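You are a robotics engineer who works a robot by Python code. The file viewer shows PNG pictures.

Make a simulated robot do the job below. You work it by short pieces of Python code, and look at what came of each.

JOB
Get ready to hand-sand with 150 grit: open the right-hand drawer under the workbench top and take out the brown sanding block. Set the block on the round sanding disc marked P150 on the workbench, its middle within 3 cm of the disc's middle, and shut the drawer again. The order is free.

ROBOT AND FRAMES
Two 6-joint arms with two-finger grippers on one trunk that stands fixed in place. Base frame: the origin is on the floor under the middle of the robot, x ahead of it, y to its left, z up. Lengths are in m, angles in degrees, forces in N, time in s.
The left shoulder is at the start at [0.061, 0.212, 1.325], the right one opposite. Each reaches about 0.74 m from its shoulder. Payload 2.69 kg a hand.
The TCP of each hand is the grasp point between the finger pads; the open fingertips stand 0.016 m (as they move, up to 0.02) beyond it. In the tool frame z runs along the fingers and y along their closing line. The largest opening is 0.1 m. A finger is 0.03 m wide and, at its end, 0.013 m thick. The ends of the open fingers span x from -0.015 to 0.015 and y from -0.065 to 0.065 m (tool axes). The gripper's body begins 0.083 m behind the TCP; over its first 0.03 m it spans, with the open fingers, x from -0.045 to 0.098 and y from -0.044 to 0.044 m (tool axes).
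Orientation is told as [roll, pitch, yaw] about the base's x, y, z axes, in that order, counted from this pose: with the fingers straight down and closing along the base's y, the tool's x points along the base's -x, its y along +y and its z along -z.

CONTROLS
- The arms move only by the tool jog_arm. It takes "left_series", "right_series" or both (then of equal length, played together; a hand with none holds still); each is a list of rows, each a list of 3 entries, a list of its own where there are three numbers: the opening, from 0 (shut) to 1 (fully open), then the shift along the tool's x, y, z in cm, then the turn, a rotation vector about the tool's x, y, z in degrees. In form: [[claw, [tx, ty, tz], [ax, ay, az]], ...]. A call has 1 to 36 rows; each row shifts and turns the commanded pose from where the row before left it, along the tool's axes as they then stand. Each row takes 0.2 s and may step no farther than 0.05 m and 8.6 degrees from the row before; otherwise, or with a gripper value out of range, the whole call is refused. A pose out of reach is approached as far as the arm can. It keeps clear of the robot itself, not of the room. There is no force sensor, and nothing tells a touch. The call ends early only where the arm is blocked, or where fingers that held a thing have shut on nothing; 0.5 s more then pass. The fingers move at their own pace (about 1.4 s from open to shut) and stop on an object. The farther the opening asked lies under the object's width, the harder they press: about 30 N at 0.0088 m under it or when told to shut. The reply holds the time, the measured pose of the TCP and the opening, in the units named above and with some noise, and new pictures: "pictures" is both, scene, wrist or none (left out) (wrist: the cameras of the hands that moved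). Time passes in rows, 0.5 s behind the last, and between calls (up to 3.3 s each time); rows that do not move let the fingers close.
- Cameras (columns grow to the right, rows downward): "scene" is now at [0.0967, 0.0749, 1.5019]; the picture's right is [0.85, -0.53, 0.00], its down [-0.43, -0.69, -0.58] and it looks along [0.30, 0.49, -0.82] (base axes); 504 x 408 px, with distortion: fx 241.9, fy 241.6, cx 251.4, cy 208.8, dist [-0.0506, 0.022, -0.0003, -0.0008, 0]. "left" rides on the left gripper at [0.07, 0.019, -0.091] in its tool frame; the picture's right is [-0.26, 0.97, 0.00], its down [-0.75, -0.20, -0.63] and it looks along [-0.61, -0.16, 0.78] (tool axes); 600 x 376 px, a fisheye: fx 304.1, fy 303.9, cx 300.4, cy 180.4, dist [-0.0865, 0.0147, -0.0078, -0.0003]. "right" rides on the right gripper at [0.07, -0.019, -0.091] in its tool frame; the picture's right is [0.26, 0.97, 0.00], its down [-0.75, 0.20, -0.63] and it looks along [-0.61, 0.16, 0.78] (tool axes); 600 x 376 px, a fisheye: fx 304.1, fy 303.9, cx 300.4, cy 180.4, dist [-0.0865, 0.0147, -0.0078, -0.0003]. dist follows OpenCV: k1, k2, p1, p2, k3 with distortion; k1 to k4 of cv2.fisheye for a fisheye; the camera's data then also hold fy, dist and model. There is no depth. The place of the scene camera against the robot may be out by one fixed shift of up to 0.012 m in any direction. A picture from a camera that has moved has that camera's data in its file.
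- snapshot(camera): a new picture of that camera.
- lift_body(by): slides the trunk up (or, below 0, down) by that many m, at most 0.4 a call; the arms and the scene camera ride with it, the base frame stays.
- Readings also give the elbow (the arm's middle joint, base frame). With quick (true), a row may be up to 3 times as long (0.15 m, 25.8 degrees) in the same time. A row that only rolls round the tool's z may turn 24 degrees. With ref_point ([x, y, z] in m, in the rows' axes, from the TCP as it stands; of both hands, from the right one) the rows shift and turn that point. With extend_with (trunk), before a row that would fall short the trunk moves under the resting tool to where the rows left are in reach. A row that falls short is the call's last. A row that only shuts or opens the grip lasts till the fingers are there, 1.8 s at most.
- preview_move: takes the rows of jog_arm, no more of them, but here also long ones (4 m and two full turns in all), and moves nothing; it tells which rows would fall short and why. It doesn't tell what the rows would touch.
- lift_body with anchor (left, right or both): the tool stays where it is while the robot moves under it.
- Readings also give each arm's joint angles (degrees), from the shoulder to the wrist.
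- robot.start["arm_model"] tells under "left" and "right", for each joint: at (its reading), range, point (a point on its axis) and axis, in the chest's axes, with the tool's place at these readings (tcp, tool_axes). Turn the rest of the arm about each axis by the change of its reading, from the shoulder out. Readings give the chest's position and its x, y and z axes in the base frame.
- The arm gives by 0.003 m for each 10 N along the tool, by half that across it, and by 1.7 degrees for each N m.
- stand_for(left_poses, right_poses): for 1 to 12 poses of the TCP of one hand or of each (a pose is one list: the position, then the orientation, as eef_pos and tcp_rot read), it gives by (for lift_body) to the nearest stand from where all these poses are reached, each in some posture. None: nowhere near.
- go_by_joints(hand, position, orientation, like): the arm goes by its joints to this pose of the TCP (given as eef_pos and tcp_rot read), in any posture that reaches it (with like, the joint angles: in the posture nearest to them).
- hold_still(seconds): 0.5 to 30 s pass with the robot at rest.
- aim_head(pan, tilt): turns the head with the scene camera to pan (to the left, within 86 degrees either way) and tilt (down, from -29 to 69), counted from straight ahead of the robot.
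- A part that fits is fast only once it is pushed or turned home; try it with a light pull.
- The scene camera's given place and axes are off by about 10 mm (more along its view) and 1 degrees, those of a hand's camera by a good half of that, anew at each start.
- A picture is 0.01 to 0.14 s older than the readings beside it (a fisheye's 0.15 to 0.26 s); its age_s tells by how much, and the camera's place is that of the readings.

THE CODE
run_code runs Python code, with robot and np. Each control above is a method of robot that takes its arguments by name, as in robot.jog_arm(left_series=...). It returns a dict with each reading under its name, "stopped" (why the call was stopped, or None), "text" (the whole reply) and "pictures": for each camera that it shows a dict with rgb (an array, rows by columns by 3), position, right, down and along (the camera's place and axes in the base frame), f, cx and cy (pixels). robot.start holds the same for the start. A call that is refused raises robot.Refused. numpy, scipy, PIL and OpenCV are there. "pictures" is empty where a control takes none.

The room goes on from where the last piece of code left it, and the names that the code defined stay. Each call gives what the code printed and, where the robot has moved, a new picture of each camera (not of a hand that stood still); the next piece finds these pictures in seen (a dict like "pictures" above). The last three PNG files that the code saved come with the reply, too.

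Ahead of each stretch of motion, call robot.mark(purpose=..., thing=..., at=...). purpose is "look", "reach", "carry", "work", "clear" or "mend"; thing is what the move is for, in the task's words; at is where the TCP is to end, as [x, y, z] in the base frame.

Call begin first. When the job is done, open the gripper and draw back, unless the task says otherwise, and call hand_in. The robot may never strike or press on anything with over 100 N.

Request:
begin()

```text
The code runs in /workdir/runs/start0.
t: 0.0
left_eef_pos: [0.2702, 0.4137, 1.0402]
left_tcp_rot: [-0.1, 0.1, 0.0]
left_finger_gap: 0.1
left_joint angles: [-27.0, 92.7, 0.0, 137.1, 73.4, -69.6, 42.6]
left_elbow: [0.0549, 0.5018, 1.3314]
right_eef_pos: [0.5626, -0.2122, 0.9847]
right_tcp_rot: [0.0, 0.0, 0.0]
right_finger_gap: 0.0999
right_joint angles: [50.4, 5.1, 0.0, 55.5, 9.5, -103.6, 11.7]
right_elbow: [0.3193, -0.1999, 1.1613]
trunk travel left (down, up): [-0.881, 0.059]
chest position: [-0.0003, 0.0014, 1.3224]
chest axes: [[1.0, 0.0, -0.0001], [0.0, 1.0, -0.0001], [0.0001, 0.0001, 1.0]]
head pan, tilt: [58.1, 54.8]
at 0 s; pictures: scene, right, left
```

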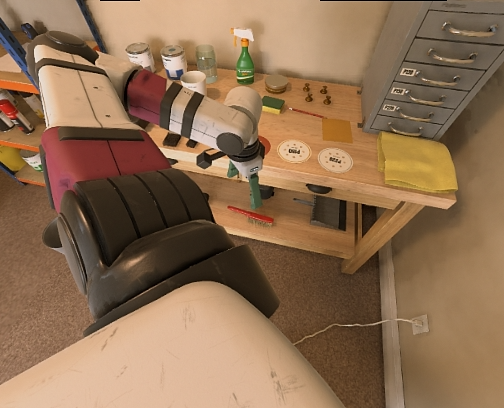

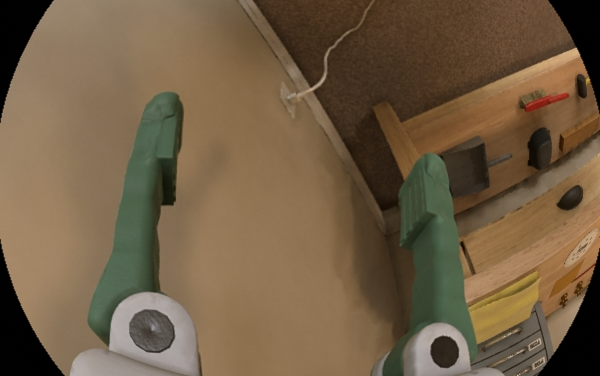

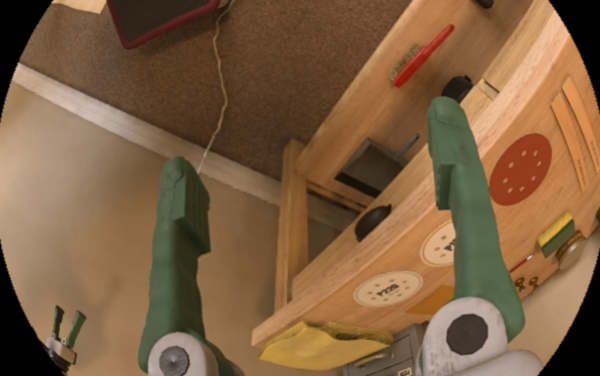

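```python
from PIL import Image
import cv2, pprint
s=robot.start
print(s.keys())
pprint.pprint(s['arm_model'])
for k,p in s['pictures'].items():
    print(k,{a:b for a,b in p.items() if a!='rgb'})
def save(p,name,sc=2,box=None):
    im=Image.fromarray(p['rgb'])
    if box: im=im.crop(box)
    im=im.resize((int(im.width*sc),int(im.height*sc)),Image.LANCZOS); im.save(name)
save(s['pictures']['scene'],'a.png',3)
save(s['pictures']['left'],'b.png',2.5)
save(s['pictures']['right'],'c.png',2.5)
```

```text
dict_keys(['stopped', 'text', 't', 'left_eef_pos', 'left_tcp_rot', 'left_finger_gap', 'left_joint angles', 'left_elbow', 'right_eef_pos', 'right_tcp_rot', 'right_finger_gap', 'right_joint angles', 'right_elbow', 'trunk travel left (down, up)', 'chest position', 'chest axes', 'head pan, tilt', 'pictures', 'arm_model'])
{'left': {'at': [-26.96, 92.7, 0.0, 137.14, 73.42, -69.62, 42.63],
          'axis': [[0.0, -0.9553, -0.2956],
                   [0.8914, 0.134, -0.4329],
                   [0.0, 0.0, 0.0],
                   [-0.4388, 0.0161, -0.8984],
                   [-0.6895, 0.6352, 0.3481],
                   [-0.6775, -0.7355, 0.0],
                   [-0.0001, 0.0001, 1.0]],
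          'point': [[0.0698, 0.1478, 0.0001],
                    [0.0612, 0.2115, 0.0021],
                    [0.0514, 0.297, 0.0084],
                    [0.0531, 0.5002, 0.0112],
                    [0.1209, 0.4736, -0.0224],
                    [0.2698, 0.4138, -0.0781],
                    [0.2698, 0.4138, -0.1331]],
          'range': [[-66.0, 170.0],
                    [-23.0, 147.0],
                    [0.0, 0.0],
                    [2.0, 144.0],
                    [-164.0, 164.0],
                    [-115.0, 115.0],
                    [-172.0, 172.0]],
          'slides': [False, False, False, False, False, False, False],
          'tcp': [0.2698, 0.4138, -0.2831],
          'tool_axes': [[-1.0, 0.0004, -0.0001],
                        [0.0004, 1.0, -0.0001],
                        [0.0001, -0.0001, -1.0]]},
 'right': {'at': [50.42, 5.11, 0.0, 55.49, 9.55, -103.56, 11.65],
           'axis': [[0.0, -0.9554, 0.2954],
                    [-0.637, -0.2277, -0.7365],
                    [0.0, 0.0, 0.0],
                    [0.1613, -0.9736, 0.1615],
                    [0.952, 0.1967, 0.2347],
                    [0.2022, -0.9793, 0.0002],
                    [0.0003, -0.0002, -1.0]],
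           'point': [[0.0698, -0.1482, 0.0],
                     [0.0845, -0.2104, 0.0066],
                     [0.1495, -0.209, -0.0501],
                     [0.3188, -0.1995, -0.1621],
                     [0.3977, -0.1879, -0.1708],
                     [0.5615, -0.2122, -0.1332],
                     [0.5616, -0.2122, -0.1882]],
           'range': [[-66.0, 170.0],
                     [-23.0, 147.0],
                     [0.0, 0.0],
                     [2.0, 144.0],
                     [-164.0, 164.0],
                     [-115.0, 115.0],
                     [-172.0, 172.0]],
           'slides': [False, False, False, False, False, False, False],
           'tcp': [0.5616, -0.2122, -0.3382],
           'tool_axes': [[-1.0, -0.0003, -0.0003],
                         [-0.0003, 1.0, -0.0002],
                         [0.0003, -0.0002, -1.0]]}}
scene {'position': array([0.0967, 0.0749, 1.5019]), 'right': array([ 0.8487, -0.5289,  0.    ]), 'down': array([-0.4321, -0.6934, -0.5766]), 'along': array([ 0.3049,  0.4894, -0.817 ]), 'f': 241.9, 'cx': 251.4, 'cy': 208.8, 'fy': 241.6, 'dist': array([-0.0506,  0.022 , -0.0003, -0.0008,  0.    ]), 'model': 'radial', 'age_s': 0.024}
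right {'position': array([ 0.4923, -0.2304,  1.0746]), 'right': array([-0.2578,  0.9662, -0.0013]), 'down': array([0.7506, 0.2011, 0.6294]), 'along': array([ 0.6084,  0.1612, -0.777 ]), 'f': 304.1, 'cx': 300.4, 'cy': 180.4, 'fy': 303.9, 'dist': array([-0.0865,  0.0147, -0.0078, -0.0003]), 'model': 'fisheye', 'age_s': 0.175}
left {'position': array([0.1993, 0.4325, 1.1315]), 'right': array([ 2.593e-01,  9.658e-01, -3.000e-04]), 'down': array([ 0.75  , -0.2011,  0.6301]), 'along': array([ 0.6085, -0.1636, -0.7765]), 'f': 304.1, 'cx': 300.4, 'cy': 180.4, 'fy': 303.9, 'dist': array([-0.0865,  0.0147, -0.0078, -0.0003]), 'model': 'fisheye', 'age_s': 0.22}
at 0 s; pictures: a.png, b.png, c.png
```

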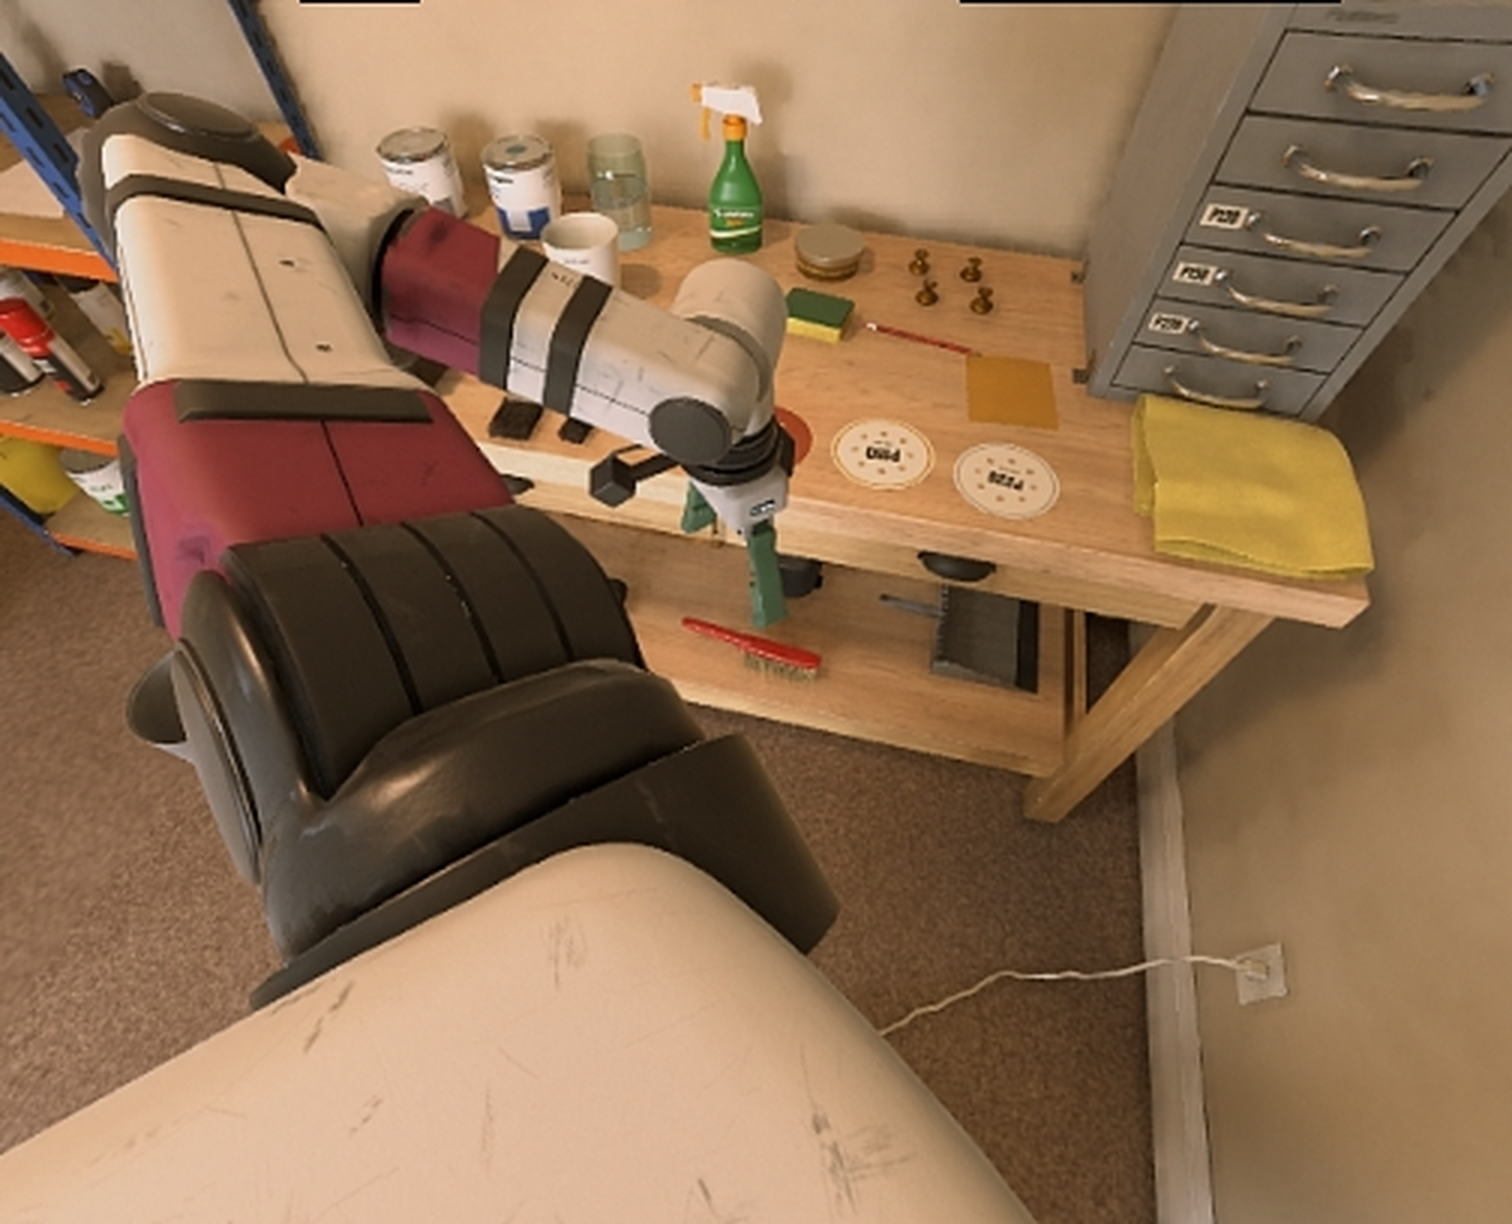

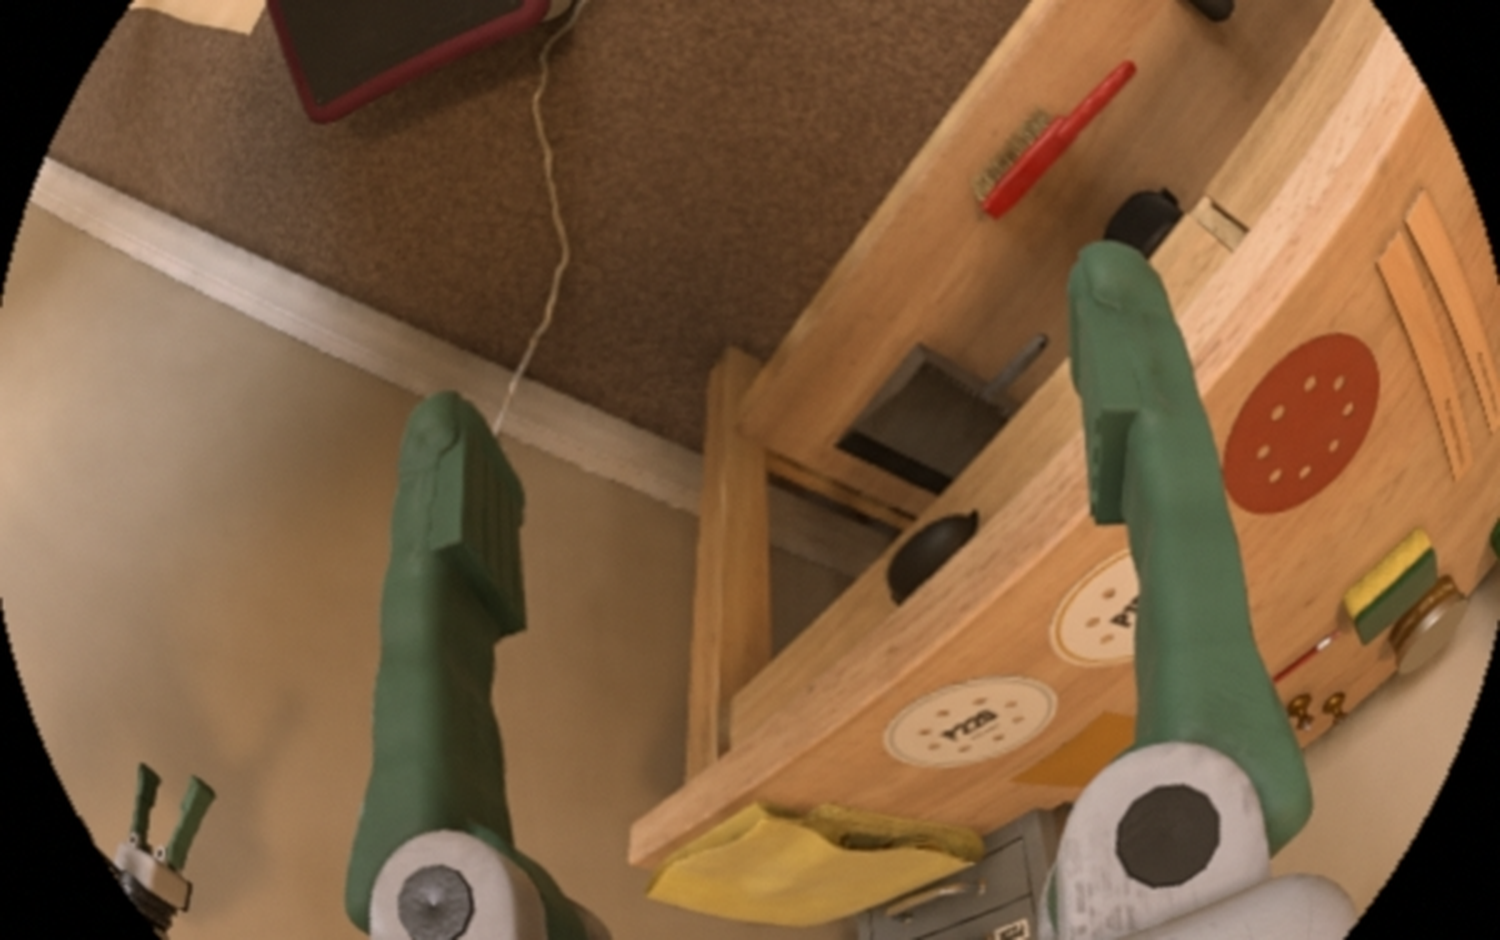

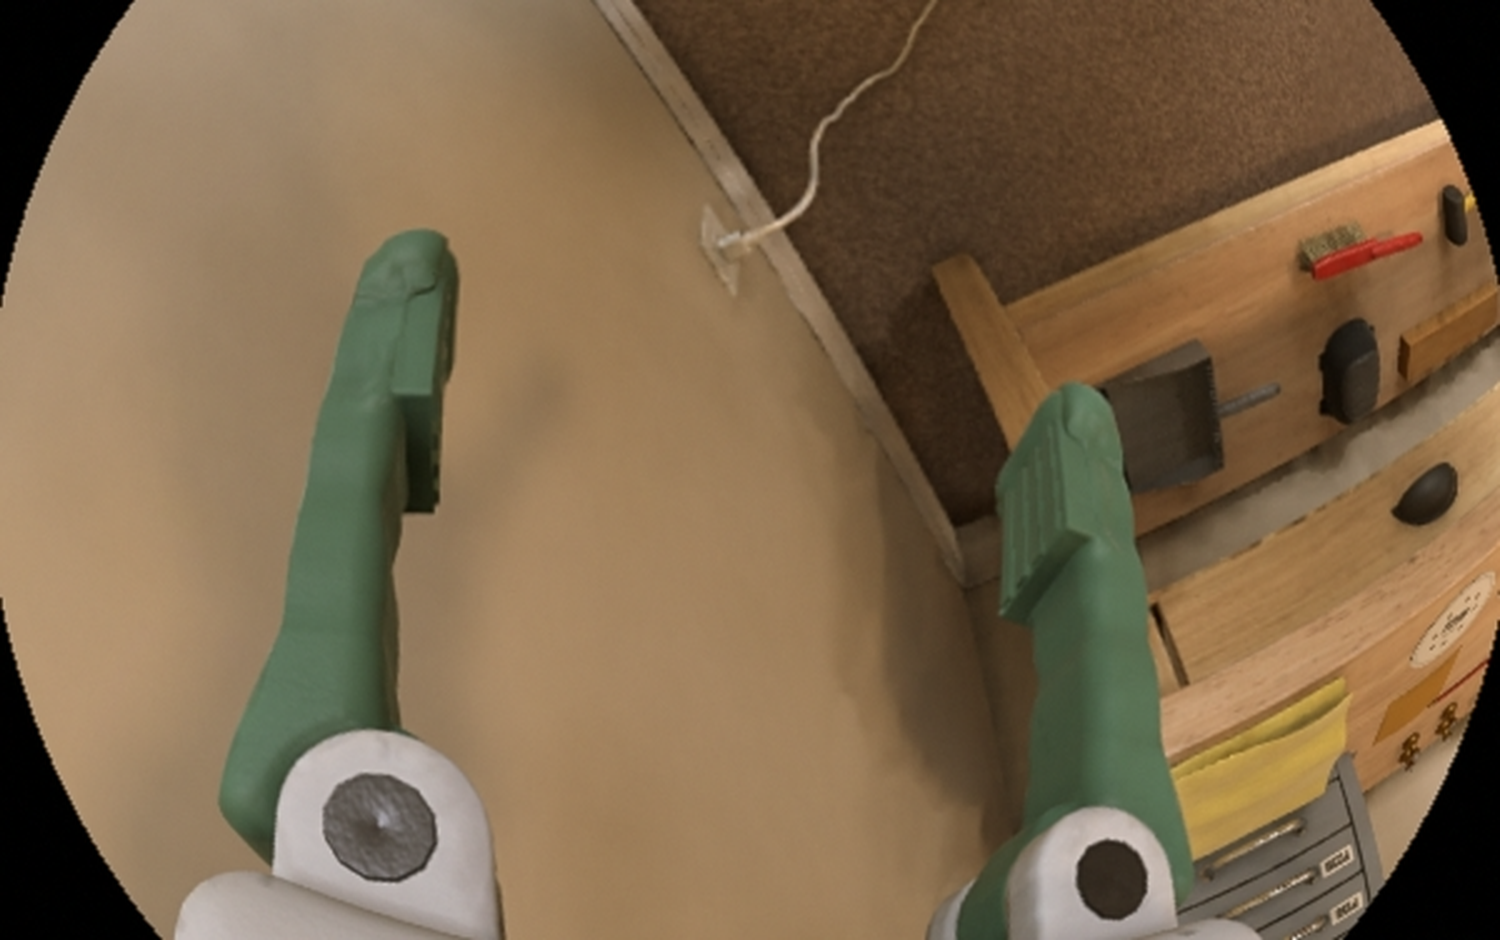

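```python
def avg(cam,n=6):
    ps=[robot.snapshot(camera=cam)['pictures'][cam] for i in range(n)]
    p=dict(ps[-1]); p['rgb']=np.mean([q['rgb'].astype(float) for q in ps],0).round().astype(np.uint8)
    for k in ['position','right','down','along']: p[k]=np.mean([q[k] for q in ps],0)
    return p
def ray(p,u,v):
    K=np.array([[p['f'],0,p['cx']],[0,p['fy'],p['cy']],[0,0,1.]])
    pt=np.array([[[u,v]]],float)
    if p['model']=='fisheye': x,y=cv2.fisheye.undistortPoints(pt,K,np.array(p['dist']))[0,0]
    else: x,y=cv2.undistortPoints(pt,K,np.array(p['dist']))[0,0]
    d=x*p['right']+y*p['down']+p['along']; return d/np.linalg.norm(d)
def proj(p,X):
    X=np.atleast_2d(np.array(X,float))
    K=np.array([[p['f'],0,p['cx']],[0,p['fy'],p['cy']],[0,0,1.]])
    c=(X-p['position'])@np.array([p['right'],p['down'],p['along']]).T
    if p['model']=='fisheye': return cv2.fisheye.projectPoints(c[None],np.zeros(3),np.zeros(3),K,np.array(p['dist']))[0].reshape(-1,2)
    return cv2.projectPoints(c,np.zeros(3),np.zeros(3),K,np.array(p['dist']))[0].reshape(-1,2)
def tri(*obs):
    A=np.zeros((3,3));b=np.zeros(3)
    for p,u,v in obs:
        d=ray(p,u,v);M=np.eye(3)-np.outer(d,d);A+=M;b+=M@p['position']
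    X=np.linalg.solve(A,b)
    return X.round(4),[ (proj(p,X)[0]-[u,v]).round(1) for p,u,v in obs]
def onz(p,u,v,z):
    d=ray(p,u,v);return p['position']+d*(z-p['position'][2])/d[2]
S0=avg('scene');L0=avg('left');R0=avg('right')
save(S0,'a.png',6,(230,110,470,250))
save(L0,'b.png',5,(240,150,520,376))
save(R0,'c.png',6,(440,130,600,350))
```

```text
at 0 s; pictures: a.png, b.png, c.png
```

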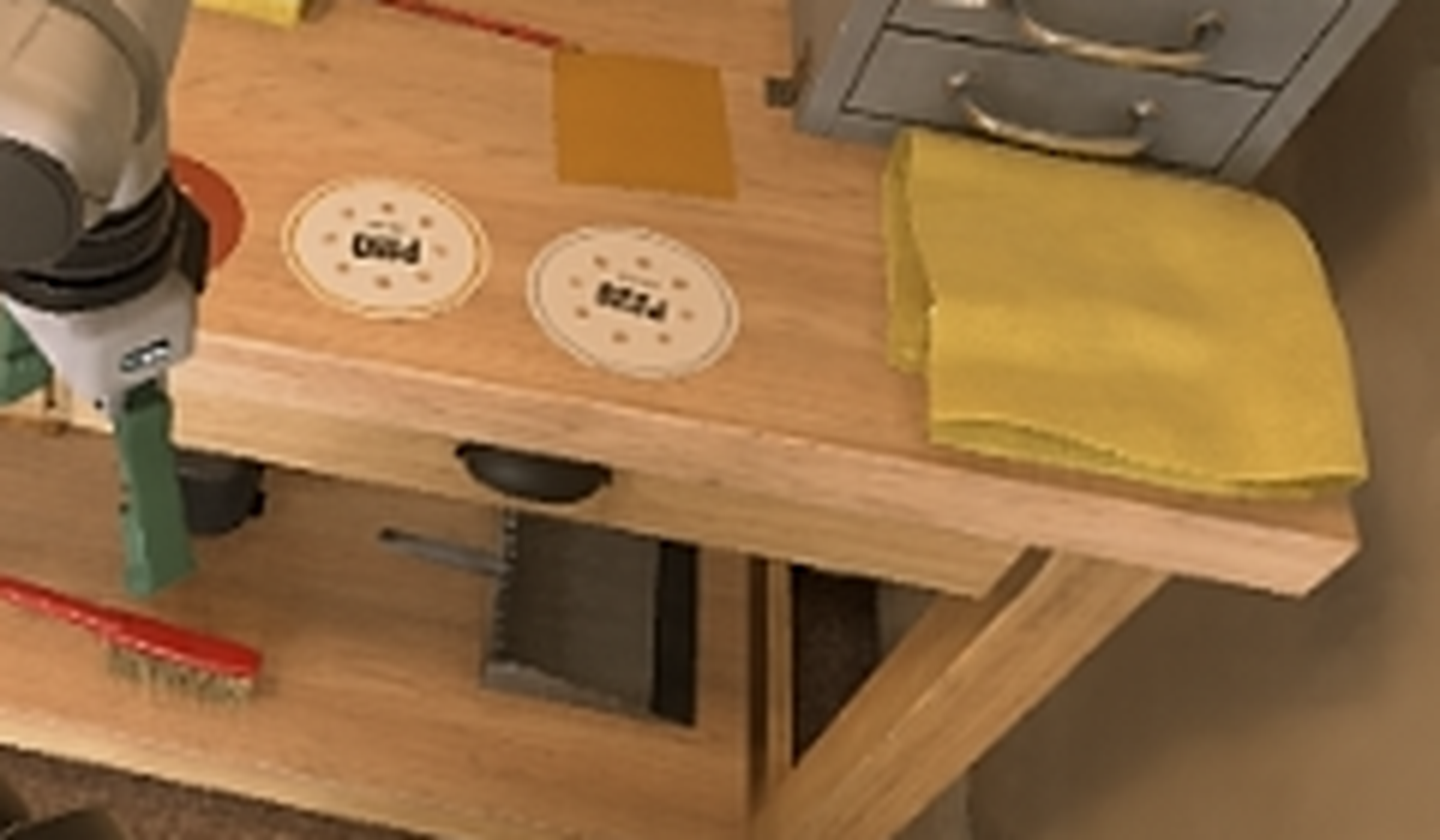

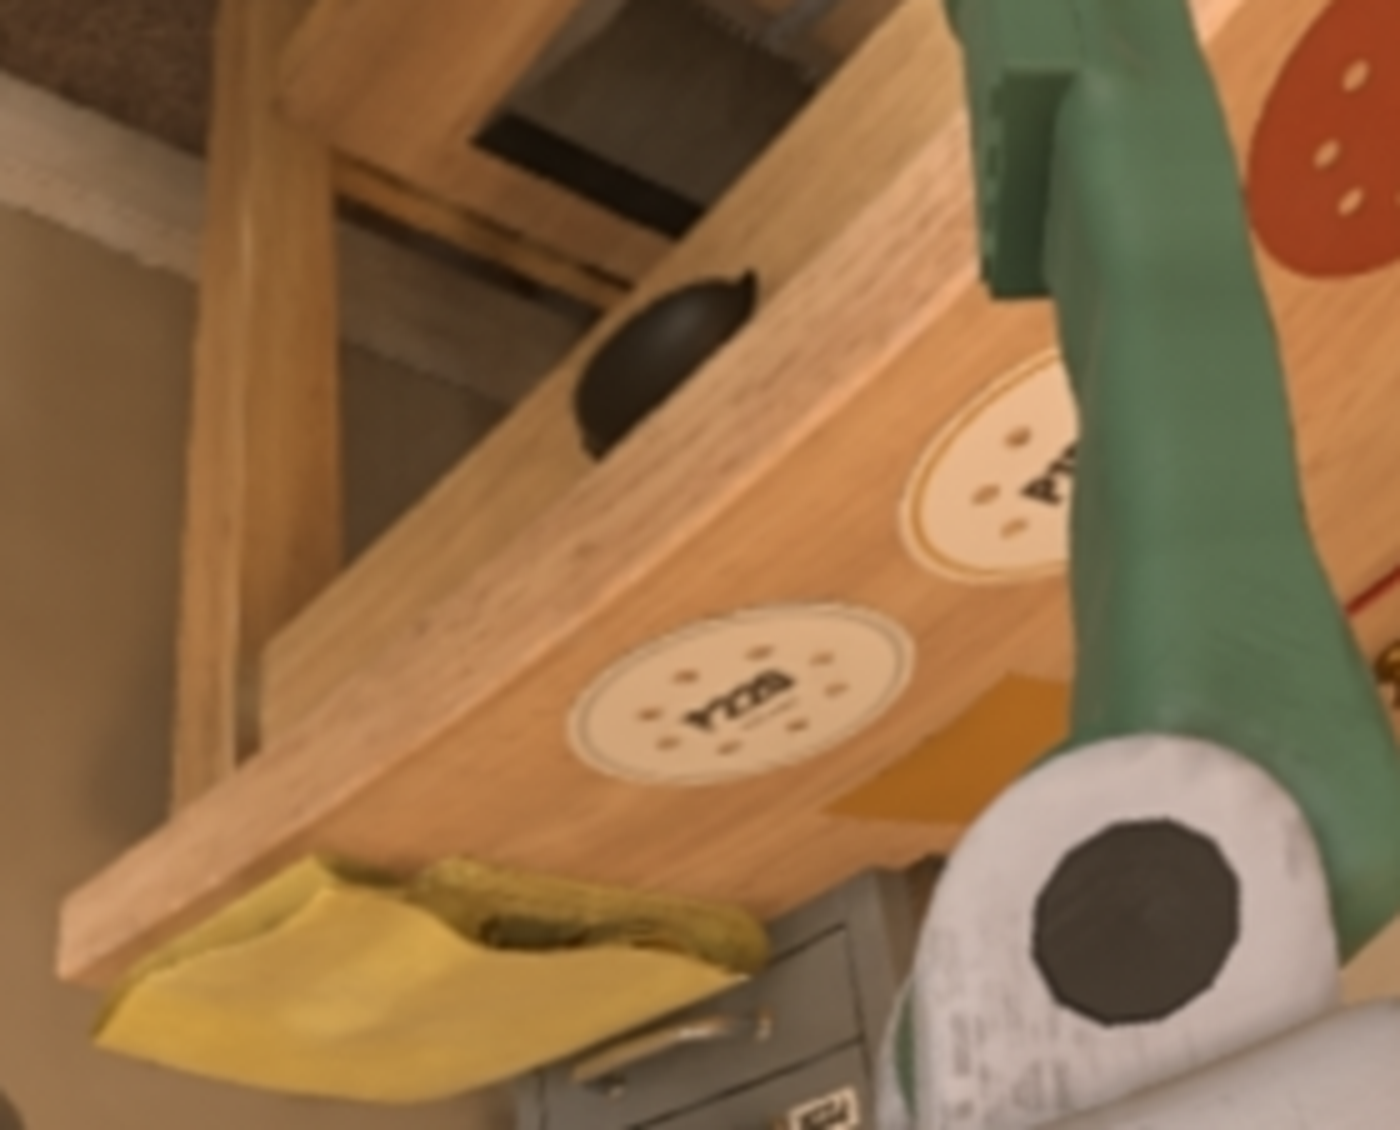

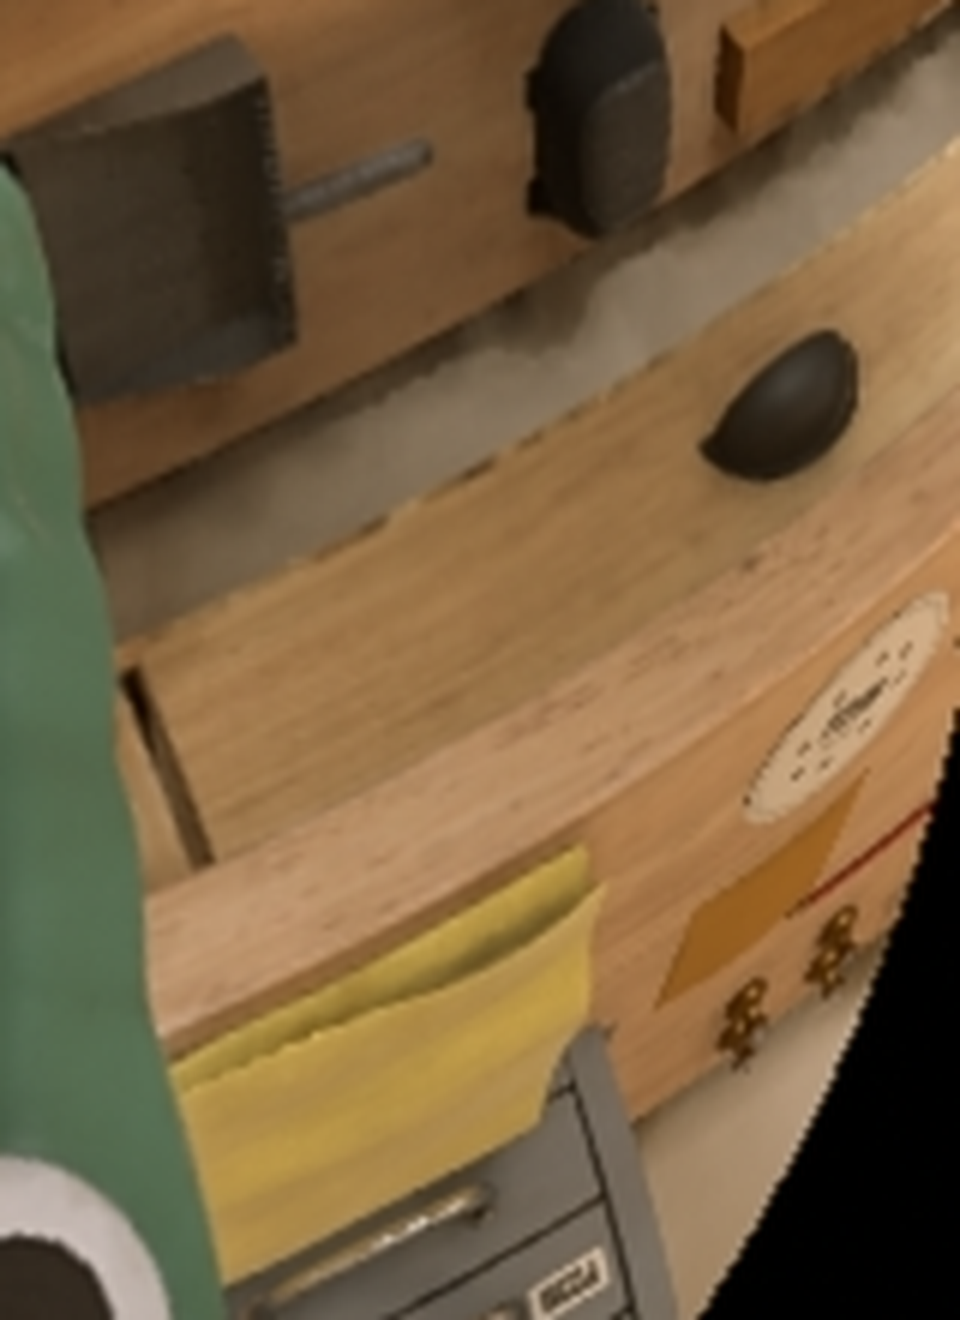

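```python
def mk(p,x0,y0,sc): return lambda u,v:(p,x0+(u+.5)/sc-.5,y0+(v+.5)/sc-.5)
a=mk(S0,230,110,6);b=mk(L0,240,150,5);c=mk(R0,440,130,6)
A=mk(S0,0,0,3);B=mk(L0,0,0,2.5);C=mk(R0,0,0,2.5)
pts={
'p220':(a(633,301),b(741,698),c(850,711)),
'sheetFR':(a(738,199),b(822,812),c(697,912)),
'sheetFL':(a(559,183),b(1013,672),c(868,770)),
'sheetBR':(a(722,67),c(655,1008)),
'clothFL':(a(930,442),b(316,853),c(584,845)),
'corner top':(a(1360,543),b(58,975)),
'corner bot':(a(1303,597),b(62,903)),
'drawer BR':(a(985,598),b(262,655),c(140,665)),
'cupL':(a(456,452),b(752,270)),
'cupR':(a(611,480),b(584,448),c(699,447)),
'leg foot':(A(1058,821),B(712,368),C(934,270)),
'brush tip':(A(684,624),B(1134,64),C(1421,238)),
'pan tip':(A(881,599),B(1045,339),C(1279,389)),
'pan corner':(A(1036,692),B(836,446)),
'drawer BL':(A(724,547),B(1198,212)),
}
for k,o in pts.items(): print(k,*tri(*o))
```

```text
p220 [0.6831 0.4636 0.8813] [array([-3.6,  3.9]), array([1. , 4.2]), array([-1.5,  4.7])]
sheetFR [0.8037 0.4968 0.8835] [array([-4. ,  3.8]), array([0.7, 3.7]), array([-2. ,  4.4])]
sheetFL [0.7167 0.5708 0.8819] [array([-3.8,  3.7]), array([0.4, 4.1]), array([-1.6,  4.5])]
sheetBR [0.8915 0.5987 0.8897] [array([-3.6,  3.6]), array([-1.6,  6.4])]
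clothFL [0.7469 0.2913 0.8861] [array([-4. ,  3.1]), array([0.4, 3.2]), array([-2.1,  4.7])]
corner top [0.9171 0.1118 0.8752] [array([-0.8,  3. ]), array([2.4, 2.8])]
corner bot [0.9137 0.1111 0.8297] [array([-0.7,  2.4]), array([2. , 2.4])]
drawer BR [0.8571 0.2365 0.7137] [array([-2.8,  3. ]), array([1.3, 2.7]), array([-1.1,  3.4])]
cupL [0.6218 0.5036 0.7391] [array([-1. ,  3.4]), array([4.6, 6. ])]
cupR [0.6743 0.4224 0.7561] [array([-2.9,  4. ]), array([1.4, 2.7]), array([-0.6,  5.7])]
leg foot [0.9032 0.1813 0.0088] [array([-2.1,  4.4]), array([2.4, 4.4]), array([1.3, 2. ])]
brush tip [0.4017 0.8507 0.3147] [array([-1.7,  3.6]), array([2.3, 3.3]), array([0.9, 2.9])]
pan tip [0.7786 0.6977 0.3009] [array([-1.6,  4. ]), array([2.6, 3.2]), array([0.5, 3.2])]
pan corner [0.9165 0.3777 0.2752] [array([-1.8,  3. ]), array([2.6, 4.9])]
drawer BL [0.4386 0.7225 0.6647] [array([-1. ,  1.9]), array([2.6, 4.5])]
at 0 s; pictures: none, as the robot has not moved
```

```python
save(S0,'a.png',7,(180,60,380,240))
save(L0,'b.png',6,(400,60,600,310))
im1=Image.fromarray(L0['rgb']).crop((30,290,110,376)).resize((640,688),Image.LANCZOS)
im2=Image.fromarray(S0['rgb']).crop((270,130,320,172)).rotate(180).resize((800,672),Image.BICUBIC)
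im=Image.new('RGB',(1440,688));im.paste(im1,(0,0));im.paste(im2,(640,0));im.save('c.png')
```

```text
at 0 s; pictures: a.png, b.png, c.png
```

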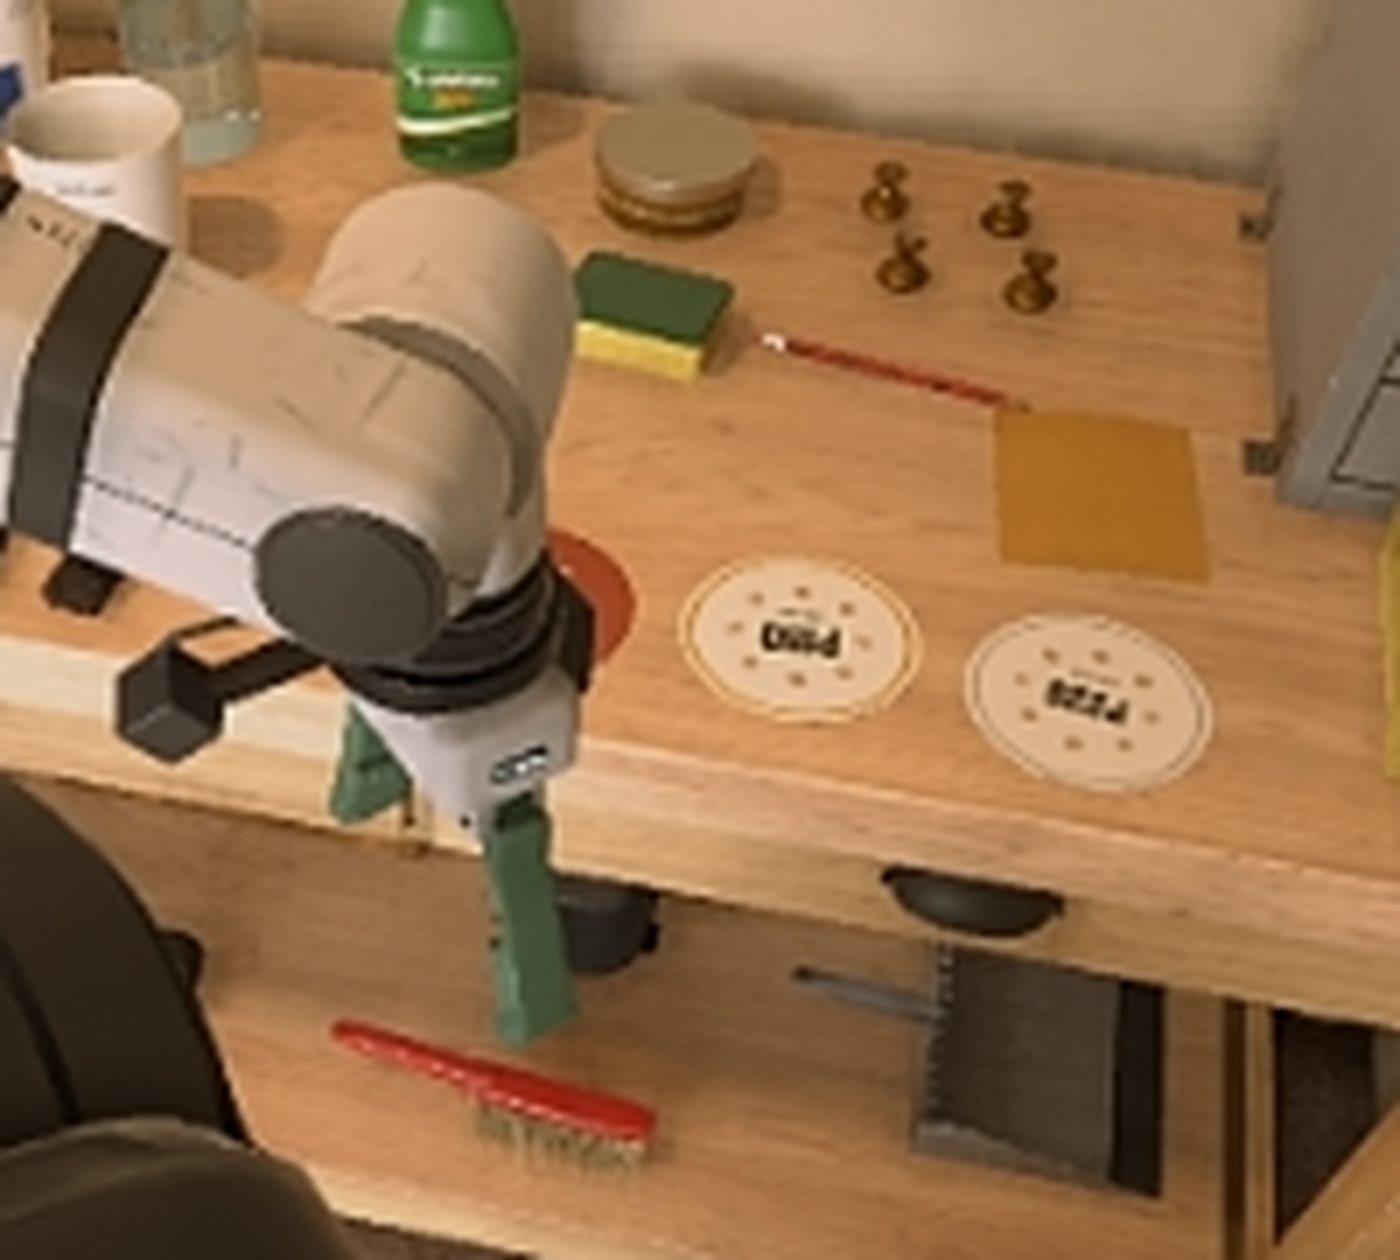

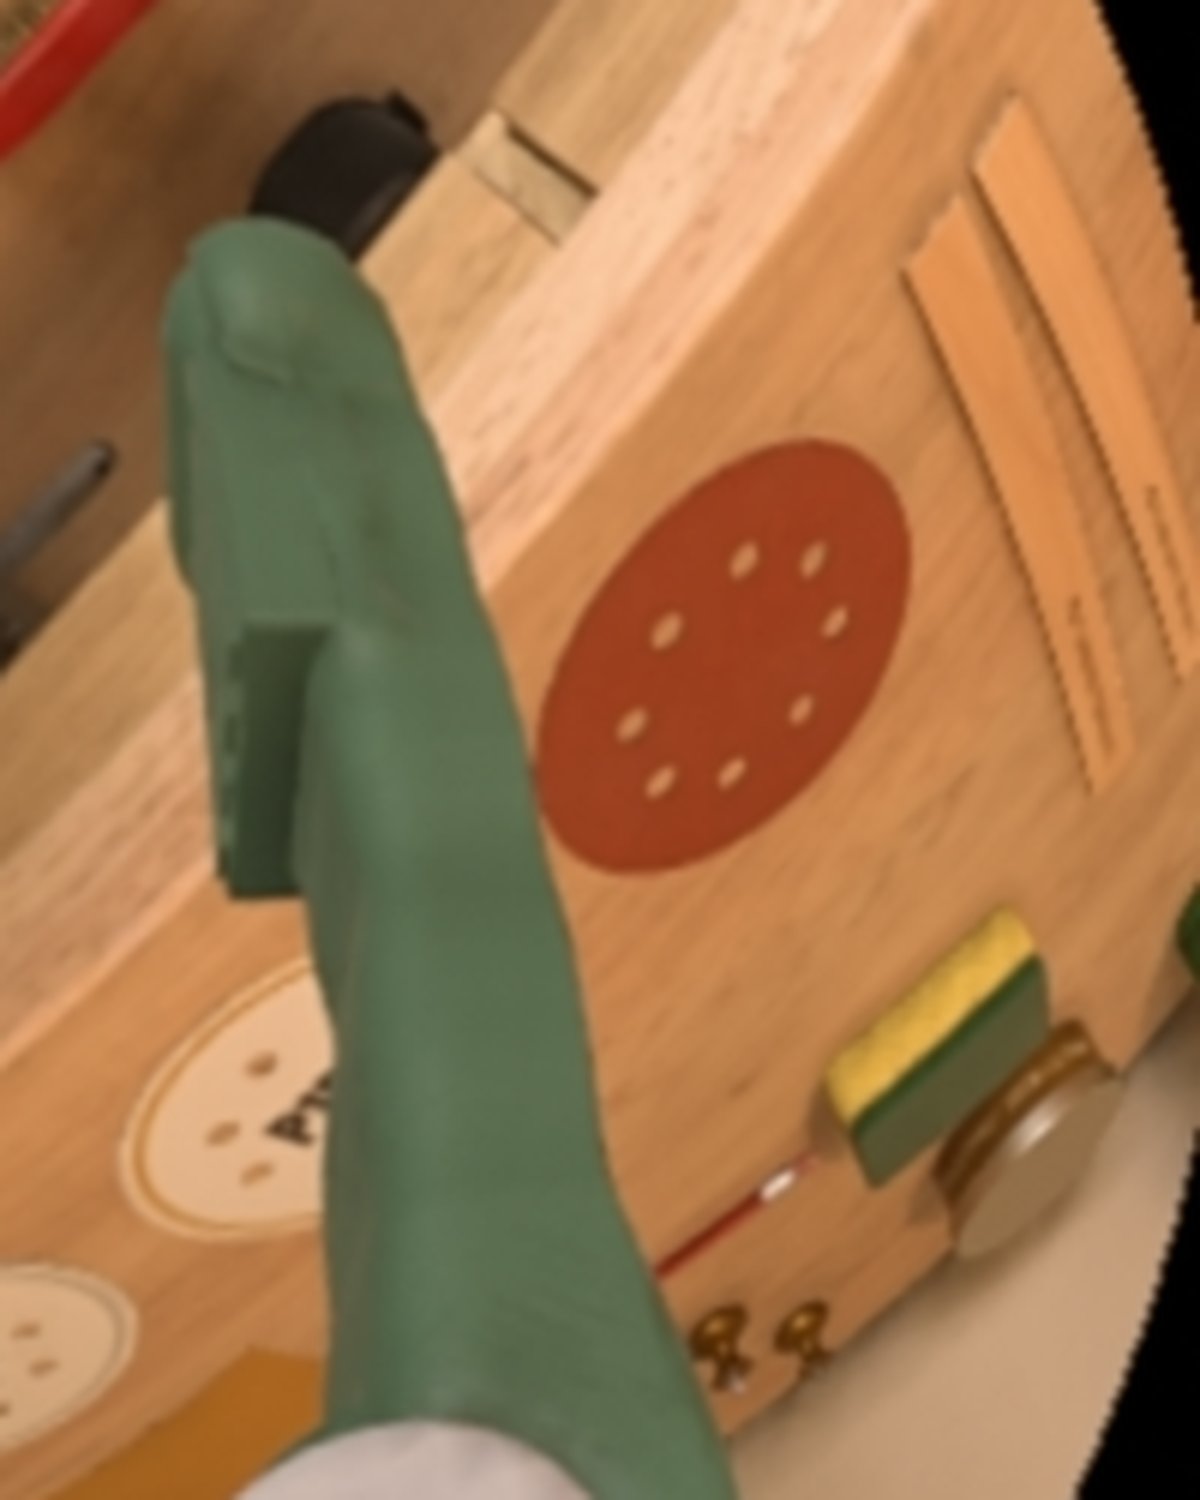

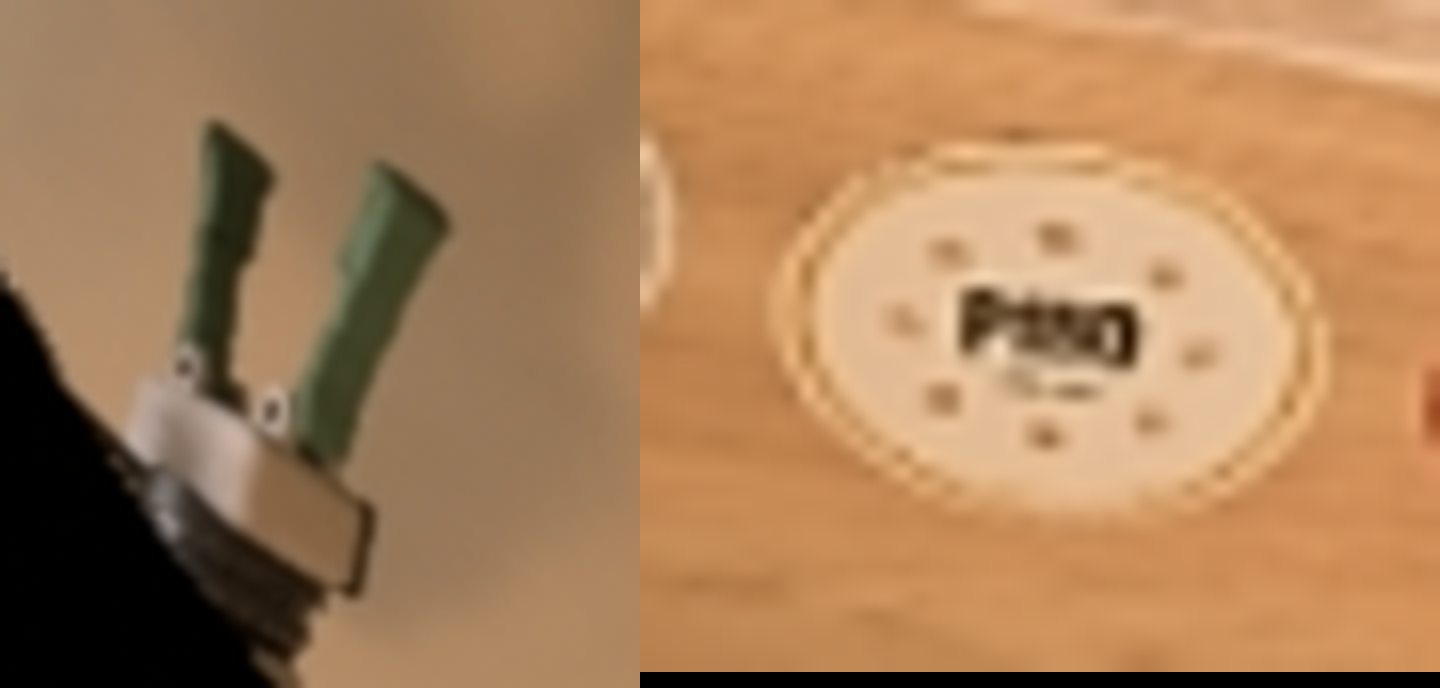

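```python
from scipy.optimize import least_squares
from scipy.spatial.transform import Rotation as Rot, Slerp
np.set_printoptions(precision=4,suppress=True,linewidth=160)
S0['cam']='scene';L0['cam']='left';R0['cam']='right'
a2=mk(S0,180,60,7);b2=mk(L0,400,60,6);b3=mk(L0,30,290,8)
pts.update({
'drawer BL':(a2(430,856),b2(452,155)),
'ferrule':(a2(773,342),b2(777,1186)),
'spongeTFR':(a2(704,344),b2(851,1133)),
'spongeTBR':(a2(735,285),b2(877,1190)),
'h150a':(a2(797,679),b2(262,1064)),
'h150b':(a2(844,672),b2(222,1134)),
'h150c':(a2(863,641),b2(257,1173)),
'h220a':(a2(1073,743),b(685,677)),
'h220b':(a2(1030,714),b(760,653)),
'h220c':(a2(1100,656),b(797,725)),
'plug':(A(1250,970),C(738,242)),
})
table=['p220','sheetFR','sheetFL','sheetBR','corner top','h150a','h150b','h150c','h220a','h220b','h220c']
known=[([0.5626,-0.2122-0.057,0.9847-0.016],b3(243,148),1.0),([0.5626,-0.2122+0.057,0.9847-0.016],b3(414,190),1.0),
       ([0.2702,0.4137-0.060,1.0402-0.014],a2(546,1034),1.5)]
def corr(p,e):
    q=dict(p);M=np.array([p['right'],p['down'],p['along']]).T
    q['position']=p['position']+M@e[:3]
    M2=M@Rot.from_rotvec(e[3:]).as_matrix()
    q['right'],q['down'],q['along']=M2.T
    return q
cams=['scene','left','right']
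sig={'scene':np.array([.008,.008,.012]+[np.radians(.8)]*3),'left':np.array([.004,.004,.005]+[np.radians(.5)]*3)}
sig['right']=sig['left']
def BA(extra=None,verbose=True):
    names=list(pts)
    x0=np.r_[np.zeros(18),0.88,np.concatenate([tri(*pts[n])[0] for n in names])]
    def f(x,show=False):
        E={c:x[6*i:6*i+6] for i,c in enumerate(cams)};zt=x[18];P=dict(zip(names,x[19:].reshape(-1,3)))
        cache={}
        def cp(p):
            if id(p) not in cache: cache[id(p)]=corr(p,E[p['cam']])
            return cache[id(p)]
        r=[E[c]/sig[c] for c in cams]
        for n in names:
            rr=[(proj(cp(p),P[n])[0]-[u,v]) for p,u,v in pts[n]]
            r+= [q/0.5 for q in rr]
            if show: print(n,P[n],np.round(np.concatenate(rr),1))
            if n in table: r.append([(P[n][2]-zt)/0.001])
        for X,(p,u,v),sg in known:
            r.append((proj(cp(p),X)[0]-[u,v])/sg)
            if show: print('known',r[-1]*sg)
        r.append([P['leg foot'][2]/0.005])
        if extra: r+=extra(P,E)
        if show: return E,zt,P
        return np.concatenate(r)
    sol=least_squares(f,x0,loss='soft_l1',f_scale=2,x_scale=0.01)
    E,zt,P=f(sol.x,True)
    for c in cams: print(c,E[c][:3]*1000,np.degrees(E[c][3:]))
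    print('zt',zt)
    return E,zt,P
E,zt,P=BA()
def cc(o): return (corr(o[0],E[o[0]['cam']]),o[1],o[2])
for o in [a(200,333),a(700,422),a(1360,543),A(490,446),b2(920,20),b2(500,580),b2(0,1062),b(700,515),b(300,795)]:
    print(onz(*cc(o),zt))
print('wall')
for o in [A(1135,745),A(1157,1220),B(35,205),B(695,515),C(595,5),C(870,430)]:
    print(onz(*cc(o),0))
for o in [B(48,158),B(700,455),C(635,5),C(880,400)]:
    print(onz(*cc(o),0))
```

```text
p220 [0.6771 0.4647 0.8782] [-0.1 -0.   0.1  0.5  0.  -0.3]
sheetFR [0.7978 0.4982 0.879 ] [-0.3 -0.2 -0.1 -0.1 -0.3 -0.1]
sheetFL [0.7105 0.572  0.8785] [-0.5 -0.5 -0.2  0.2 -0.1 -0.2]
sheetBR [0.8841 0.6004 0.8787] [-0.6  0.5 -0.1  0.5]
clothFL [0.7422 0.2937 0.8822] [-0.1 -0.5 -0.2  0.  -0.1 -0.2]
corner top [0.8905 0.12   0.8785] [-0.1  0.2  0.   0.3]
corner bot [0.8889 0.1191 0.8332] [ 0.1 -0.6 -0.3 -0.4]
drawer BR [0.8518 0.2385 0.71  ] [ 0.6 -0.5 -0.  -0.2  0.1 -0.2]
cupL [0.5959 0.4968 0.7492] [-0.1  0.8  0.2  0.2]
cupR [0.6684 0.4234 0.7535] [ 0.3  0.3 -0.1 -0.9  0.3  1.2]
leg foot [ 0.8965  0.1825 -0.0005] [-0.7  0.6  0.3  0.9 -0.  -0.2]
brush tip [0.394  0.849  0.3146] [ 0.3 -0.6  0.  -0.   0.  -0.4]
pan tip [0.7698 0.6959 0.2992] [ 0.6  0.   0.1 -0.3  0.1  0.1]
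pan corner [0.9099 0.3777 0.2612] [-0.  0.  0.  0.]
drawer BL [0.4007 0.673  0.7249] [ 0.3 -1.2 -0.2 -0.2]
ferrule [0.7193 0.7912 0.8854] [0.1 0.2 0.1 0. ]
spongeTFR [0.6645 0.7926 0.9041] [-0.2 -0.2 -0.2 -0. ]
spongeTBR [0.7135 0.8298 0.9074] [-0.3 -0.4 -0.3 -0. ]
h150a [0.556  0.5543 0.8785] [-0.2  0.5  0.1  0.2]
h150b [0.5813 0.5458 0.8787] [0.1 0.3 0.1 0.1]
h150c [0.6046 0.5587 0.8788] [0.2 0.3 0.1 0. ]
h220a [0.6494 0.4456 0.8788] [ 0.1  0.1  0.1 -0.1]
h220b [0.6441 0.4718 0.8788] [ 0.2  0.3  0.1 -0. ]
h220c [0.7055 0.4855 0.8789] [ 0.2  0.   0.  -0.1]
plug [ 0.7959 -0.1599  0.344 ] [-0.1  0.3  0.1  0.2]
known [ 0.4775 -0.0006]
known [ 0.134  -0.0375]
known [-0.5921  0.0617]
scene [-10.1971  -3.6687   6.1883] [-1.3152 -0.3211 -0.0983]
left [-1.0683 -1.4903  1.2025] [-0.2685  0.4215  0.1118]
right [0.3645 3.0416 2.6183] [0.2851 0.2326 0.3764]
zt 0.878658554663745
[0.4404 0.5785 0.8787]
[0.6431 0.3729 0.8787]
[0.8912 0.1202 0.8787]
[0.17   0.8502 0.8787]
[0.3025 0.7138 0.8787]
[0.4186 0.5993 0.8787]
[0.5284 0.4852 0.8787]
[0.5557 0.4552 0.8787]
[0.6933 0.3006 0.8787]
wall
[1.1791 0.2176 0.    ]
[ 0.5609 -0.3961  0.    ]
[-0.1366 -1.3134  0.    ]
[1.2283 0.0447 0.    ]
[ 0.6108 -0.4179  0.    ]
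[1.226  0.1894 0.    ]
[-0.2028 -1.1682  0.    ]
[1.0769 0.1032 0.    ]
[ 0.6015 -0.3616  0.    ]
[1.1596 0.1839 0.    ]
at 0 s; pictures: none, as the robot has not moved
```

```python
R00=np.diag([-1.,1,-1])
def rpy2R(r): return Rot.from_euler('xyz',r,degrees=True).as_matrix()@R00
def R2rpy(R): return Rot.from_matrix(R@R00).as_euler('xyz',degrees=True)
ang=np.radians(44.8)
def setB(ang):
    global N,T,Z,BM
    N=np.array([np.cos(ang),np.sin(ang),0]);T=np.array([-np.sin(ang),np.cos(ang),0]);Z=np.array([0,0,1.]);BM=np.array([N,T,Z]).T
setB(ang)
W=lambda n,t,z: BM@np.array([n,t,z])
toB=lambda X: np.array(X)@BM
for k in P: print(k,toB(P[k]))
def rect(p,O,ex,ey,xr,yr,res,grid=0.01,lab=1):
    xs=np.arange(xr[0],xr[1],res);ys=np.arange(yr[1],yr[0],-res)
    X,Y=np.meshgrid(xs,ys);Q=O+X[...,None]*ex+Y[...,None]*ey
    uv=proj(p,Q.reshape(-1,3)).reshape(len(ys),len(xs),2).astype(np.float32)
    im=cv2.remap(p['rgb'],uv[...,0],uv[...,1],cv2.INTER_CUBIC);ov=im.copy()
    for g in np.arange(np.ceil(xr[0]/grid),xr[1]/grid):
        u=int(round((g*grid-xr[0])/res));cv2.line(ov,(u,0),(u,im.shape[0]),(0,255,255),1)
    for g in np.arange(np.ceil(yr[0]/grid),yr[1]/grid):
        v=int(round((yr[1]-g*grid)/res));cv2.line(ov,(0,v),(im.shape[1],v),(0,255,255),1)
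    im=cv2.addWeighted(im,.78,ov,.22,0)
    for g in np.arange(np.ceil(xr[0]/grid),xr[1]/grid):
        if g%lab==0: cv2.putText(im,'%d'%round(g*grid*1000),(int((g*grid-xr[0])/res)+2,12),0,.42,(0,255,255),1)
    for g in np.arange(np.ceil(yr[0]/grid),yr[1]/grid):
        if g%lab==0: cv2.putText(im,'%d'%round(g*grid*1000),(2,int((yr[1]-g*grid)/res)-2),0,.42,(0,255,255),1)
    return im
cor=lambda p: corr(p,E[p['cam']])
Rl=rpy2R([0,0,0]);pl=np.array(s['left_eef_pos'])
Image.fromarray(rect(cor(L0),pl+Rl[:,0]*0.014,Rl[:,1],Rl[:,2],(-.08,.08),(-.09,.03),0.00015)).save('a.png')
# cup overlay
def cupmesh(n0,t0,z0,wa,pr,h):
    out=[]
    for el in np.radians(np.arange(0,91,15)):
        az=np.radians(np.arange(0,181,5))
        out.append(np.array([W(n0-pr*np.sin(q)*np.cos(el),t0+wa*np.cos(q),z0+h*np.sin(q)*np.sin(el)) for q in az]))
    return out
def overlay(p,curves,box,sc,gam=1):
    im=np.array(Image.fromarray(p['rgb']).crop(box).resize((int((box[2]-box[0])*sc),int((box[3]-box[1])*sc)),Image.BICUBIC))
    im=(255*(im/255.)**gam).astype(np.uint8)
    for cv in curves:
        uv=(proj(p,cv)+.5-np.array(box[:2]))*sc-.5
        cv2.polylines(im,[uv.round().astype(np.int32)],False,(0,255,255),1)
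    return im
cm=cupmesh(0.7727,-0.119,0.751,0.046,0.026,0.032)
ims=[]
for p in (S0,L0,R0):
    u,v=proj(cor(p),W(0.765,-0.119,0.76))[0].astype(int)
    ims.append(overlay(cor(p),cm,(u-28,v-28,u+28,v+28),9))
Image.fromarray(np.hstack(ims)).save('b.png')
```

```text
p220 [ 0.8079 -0.1474  0.8782]
sheetFR [ 0.9171 -0.2087  0.879 ]
sheetFL [ 0.9072 -0.0947  0.8785]
sheetBR [ 1.0504 -0.1969  0.8787]
clothFL [ 0.7337 -0.3146  0.8822]
corner top [ 0.7164 -0.5423  0.8785]
corner bot [ 0.7146 -0.5419  0.8332]
drawer BR [ 0.7725 -0.431   0.71  ]
cupL [ 0.7729 -0.0674  0.7492]
cupR [ 0.7726 -0.1706  0.7535]
leg foot [ 0.7648 -0.5022 -0.0005]
brush tip [0.8778 0.3248 0.3146]
pan tip [ 1.0366 -0.0486  0.2992]
pan corner [ 0.9118 -0.3731  0.2612]
drawer BL [0.7585 0.1952 0.7249]
ferrule [1.0679 0.0546 0.8854]
spongeTFR [1.03   0.0942 0.9041]
spongeTBR [1.091  0.086  0.9074]
h150a [0.7851 0.0016 0.8785]
h150b [ 0.797  -0.0223  0.8787]
h150c [ 0.8227 -0.0296  0.8788]
h220a [ 0.7748 -0.1414  0.8788]
h220b [ 0.7895 -0.1191  0.8788]
h220c [ 0.8427 -0.1527  0.8789]
plug [ 0.452  -0.6743  0.344 ]
at 0 s; pictures: a.png, b.png
```

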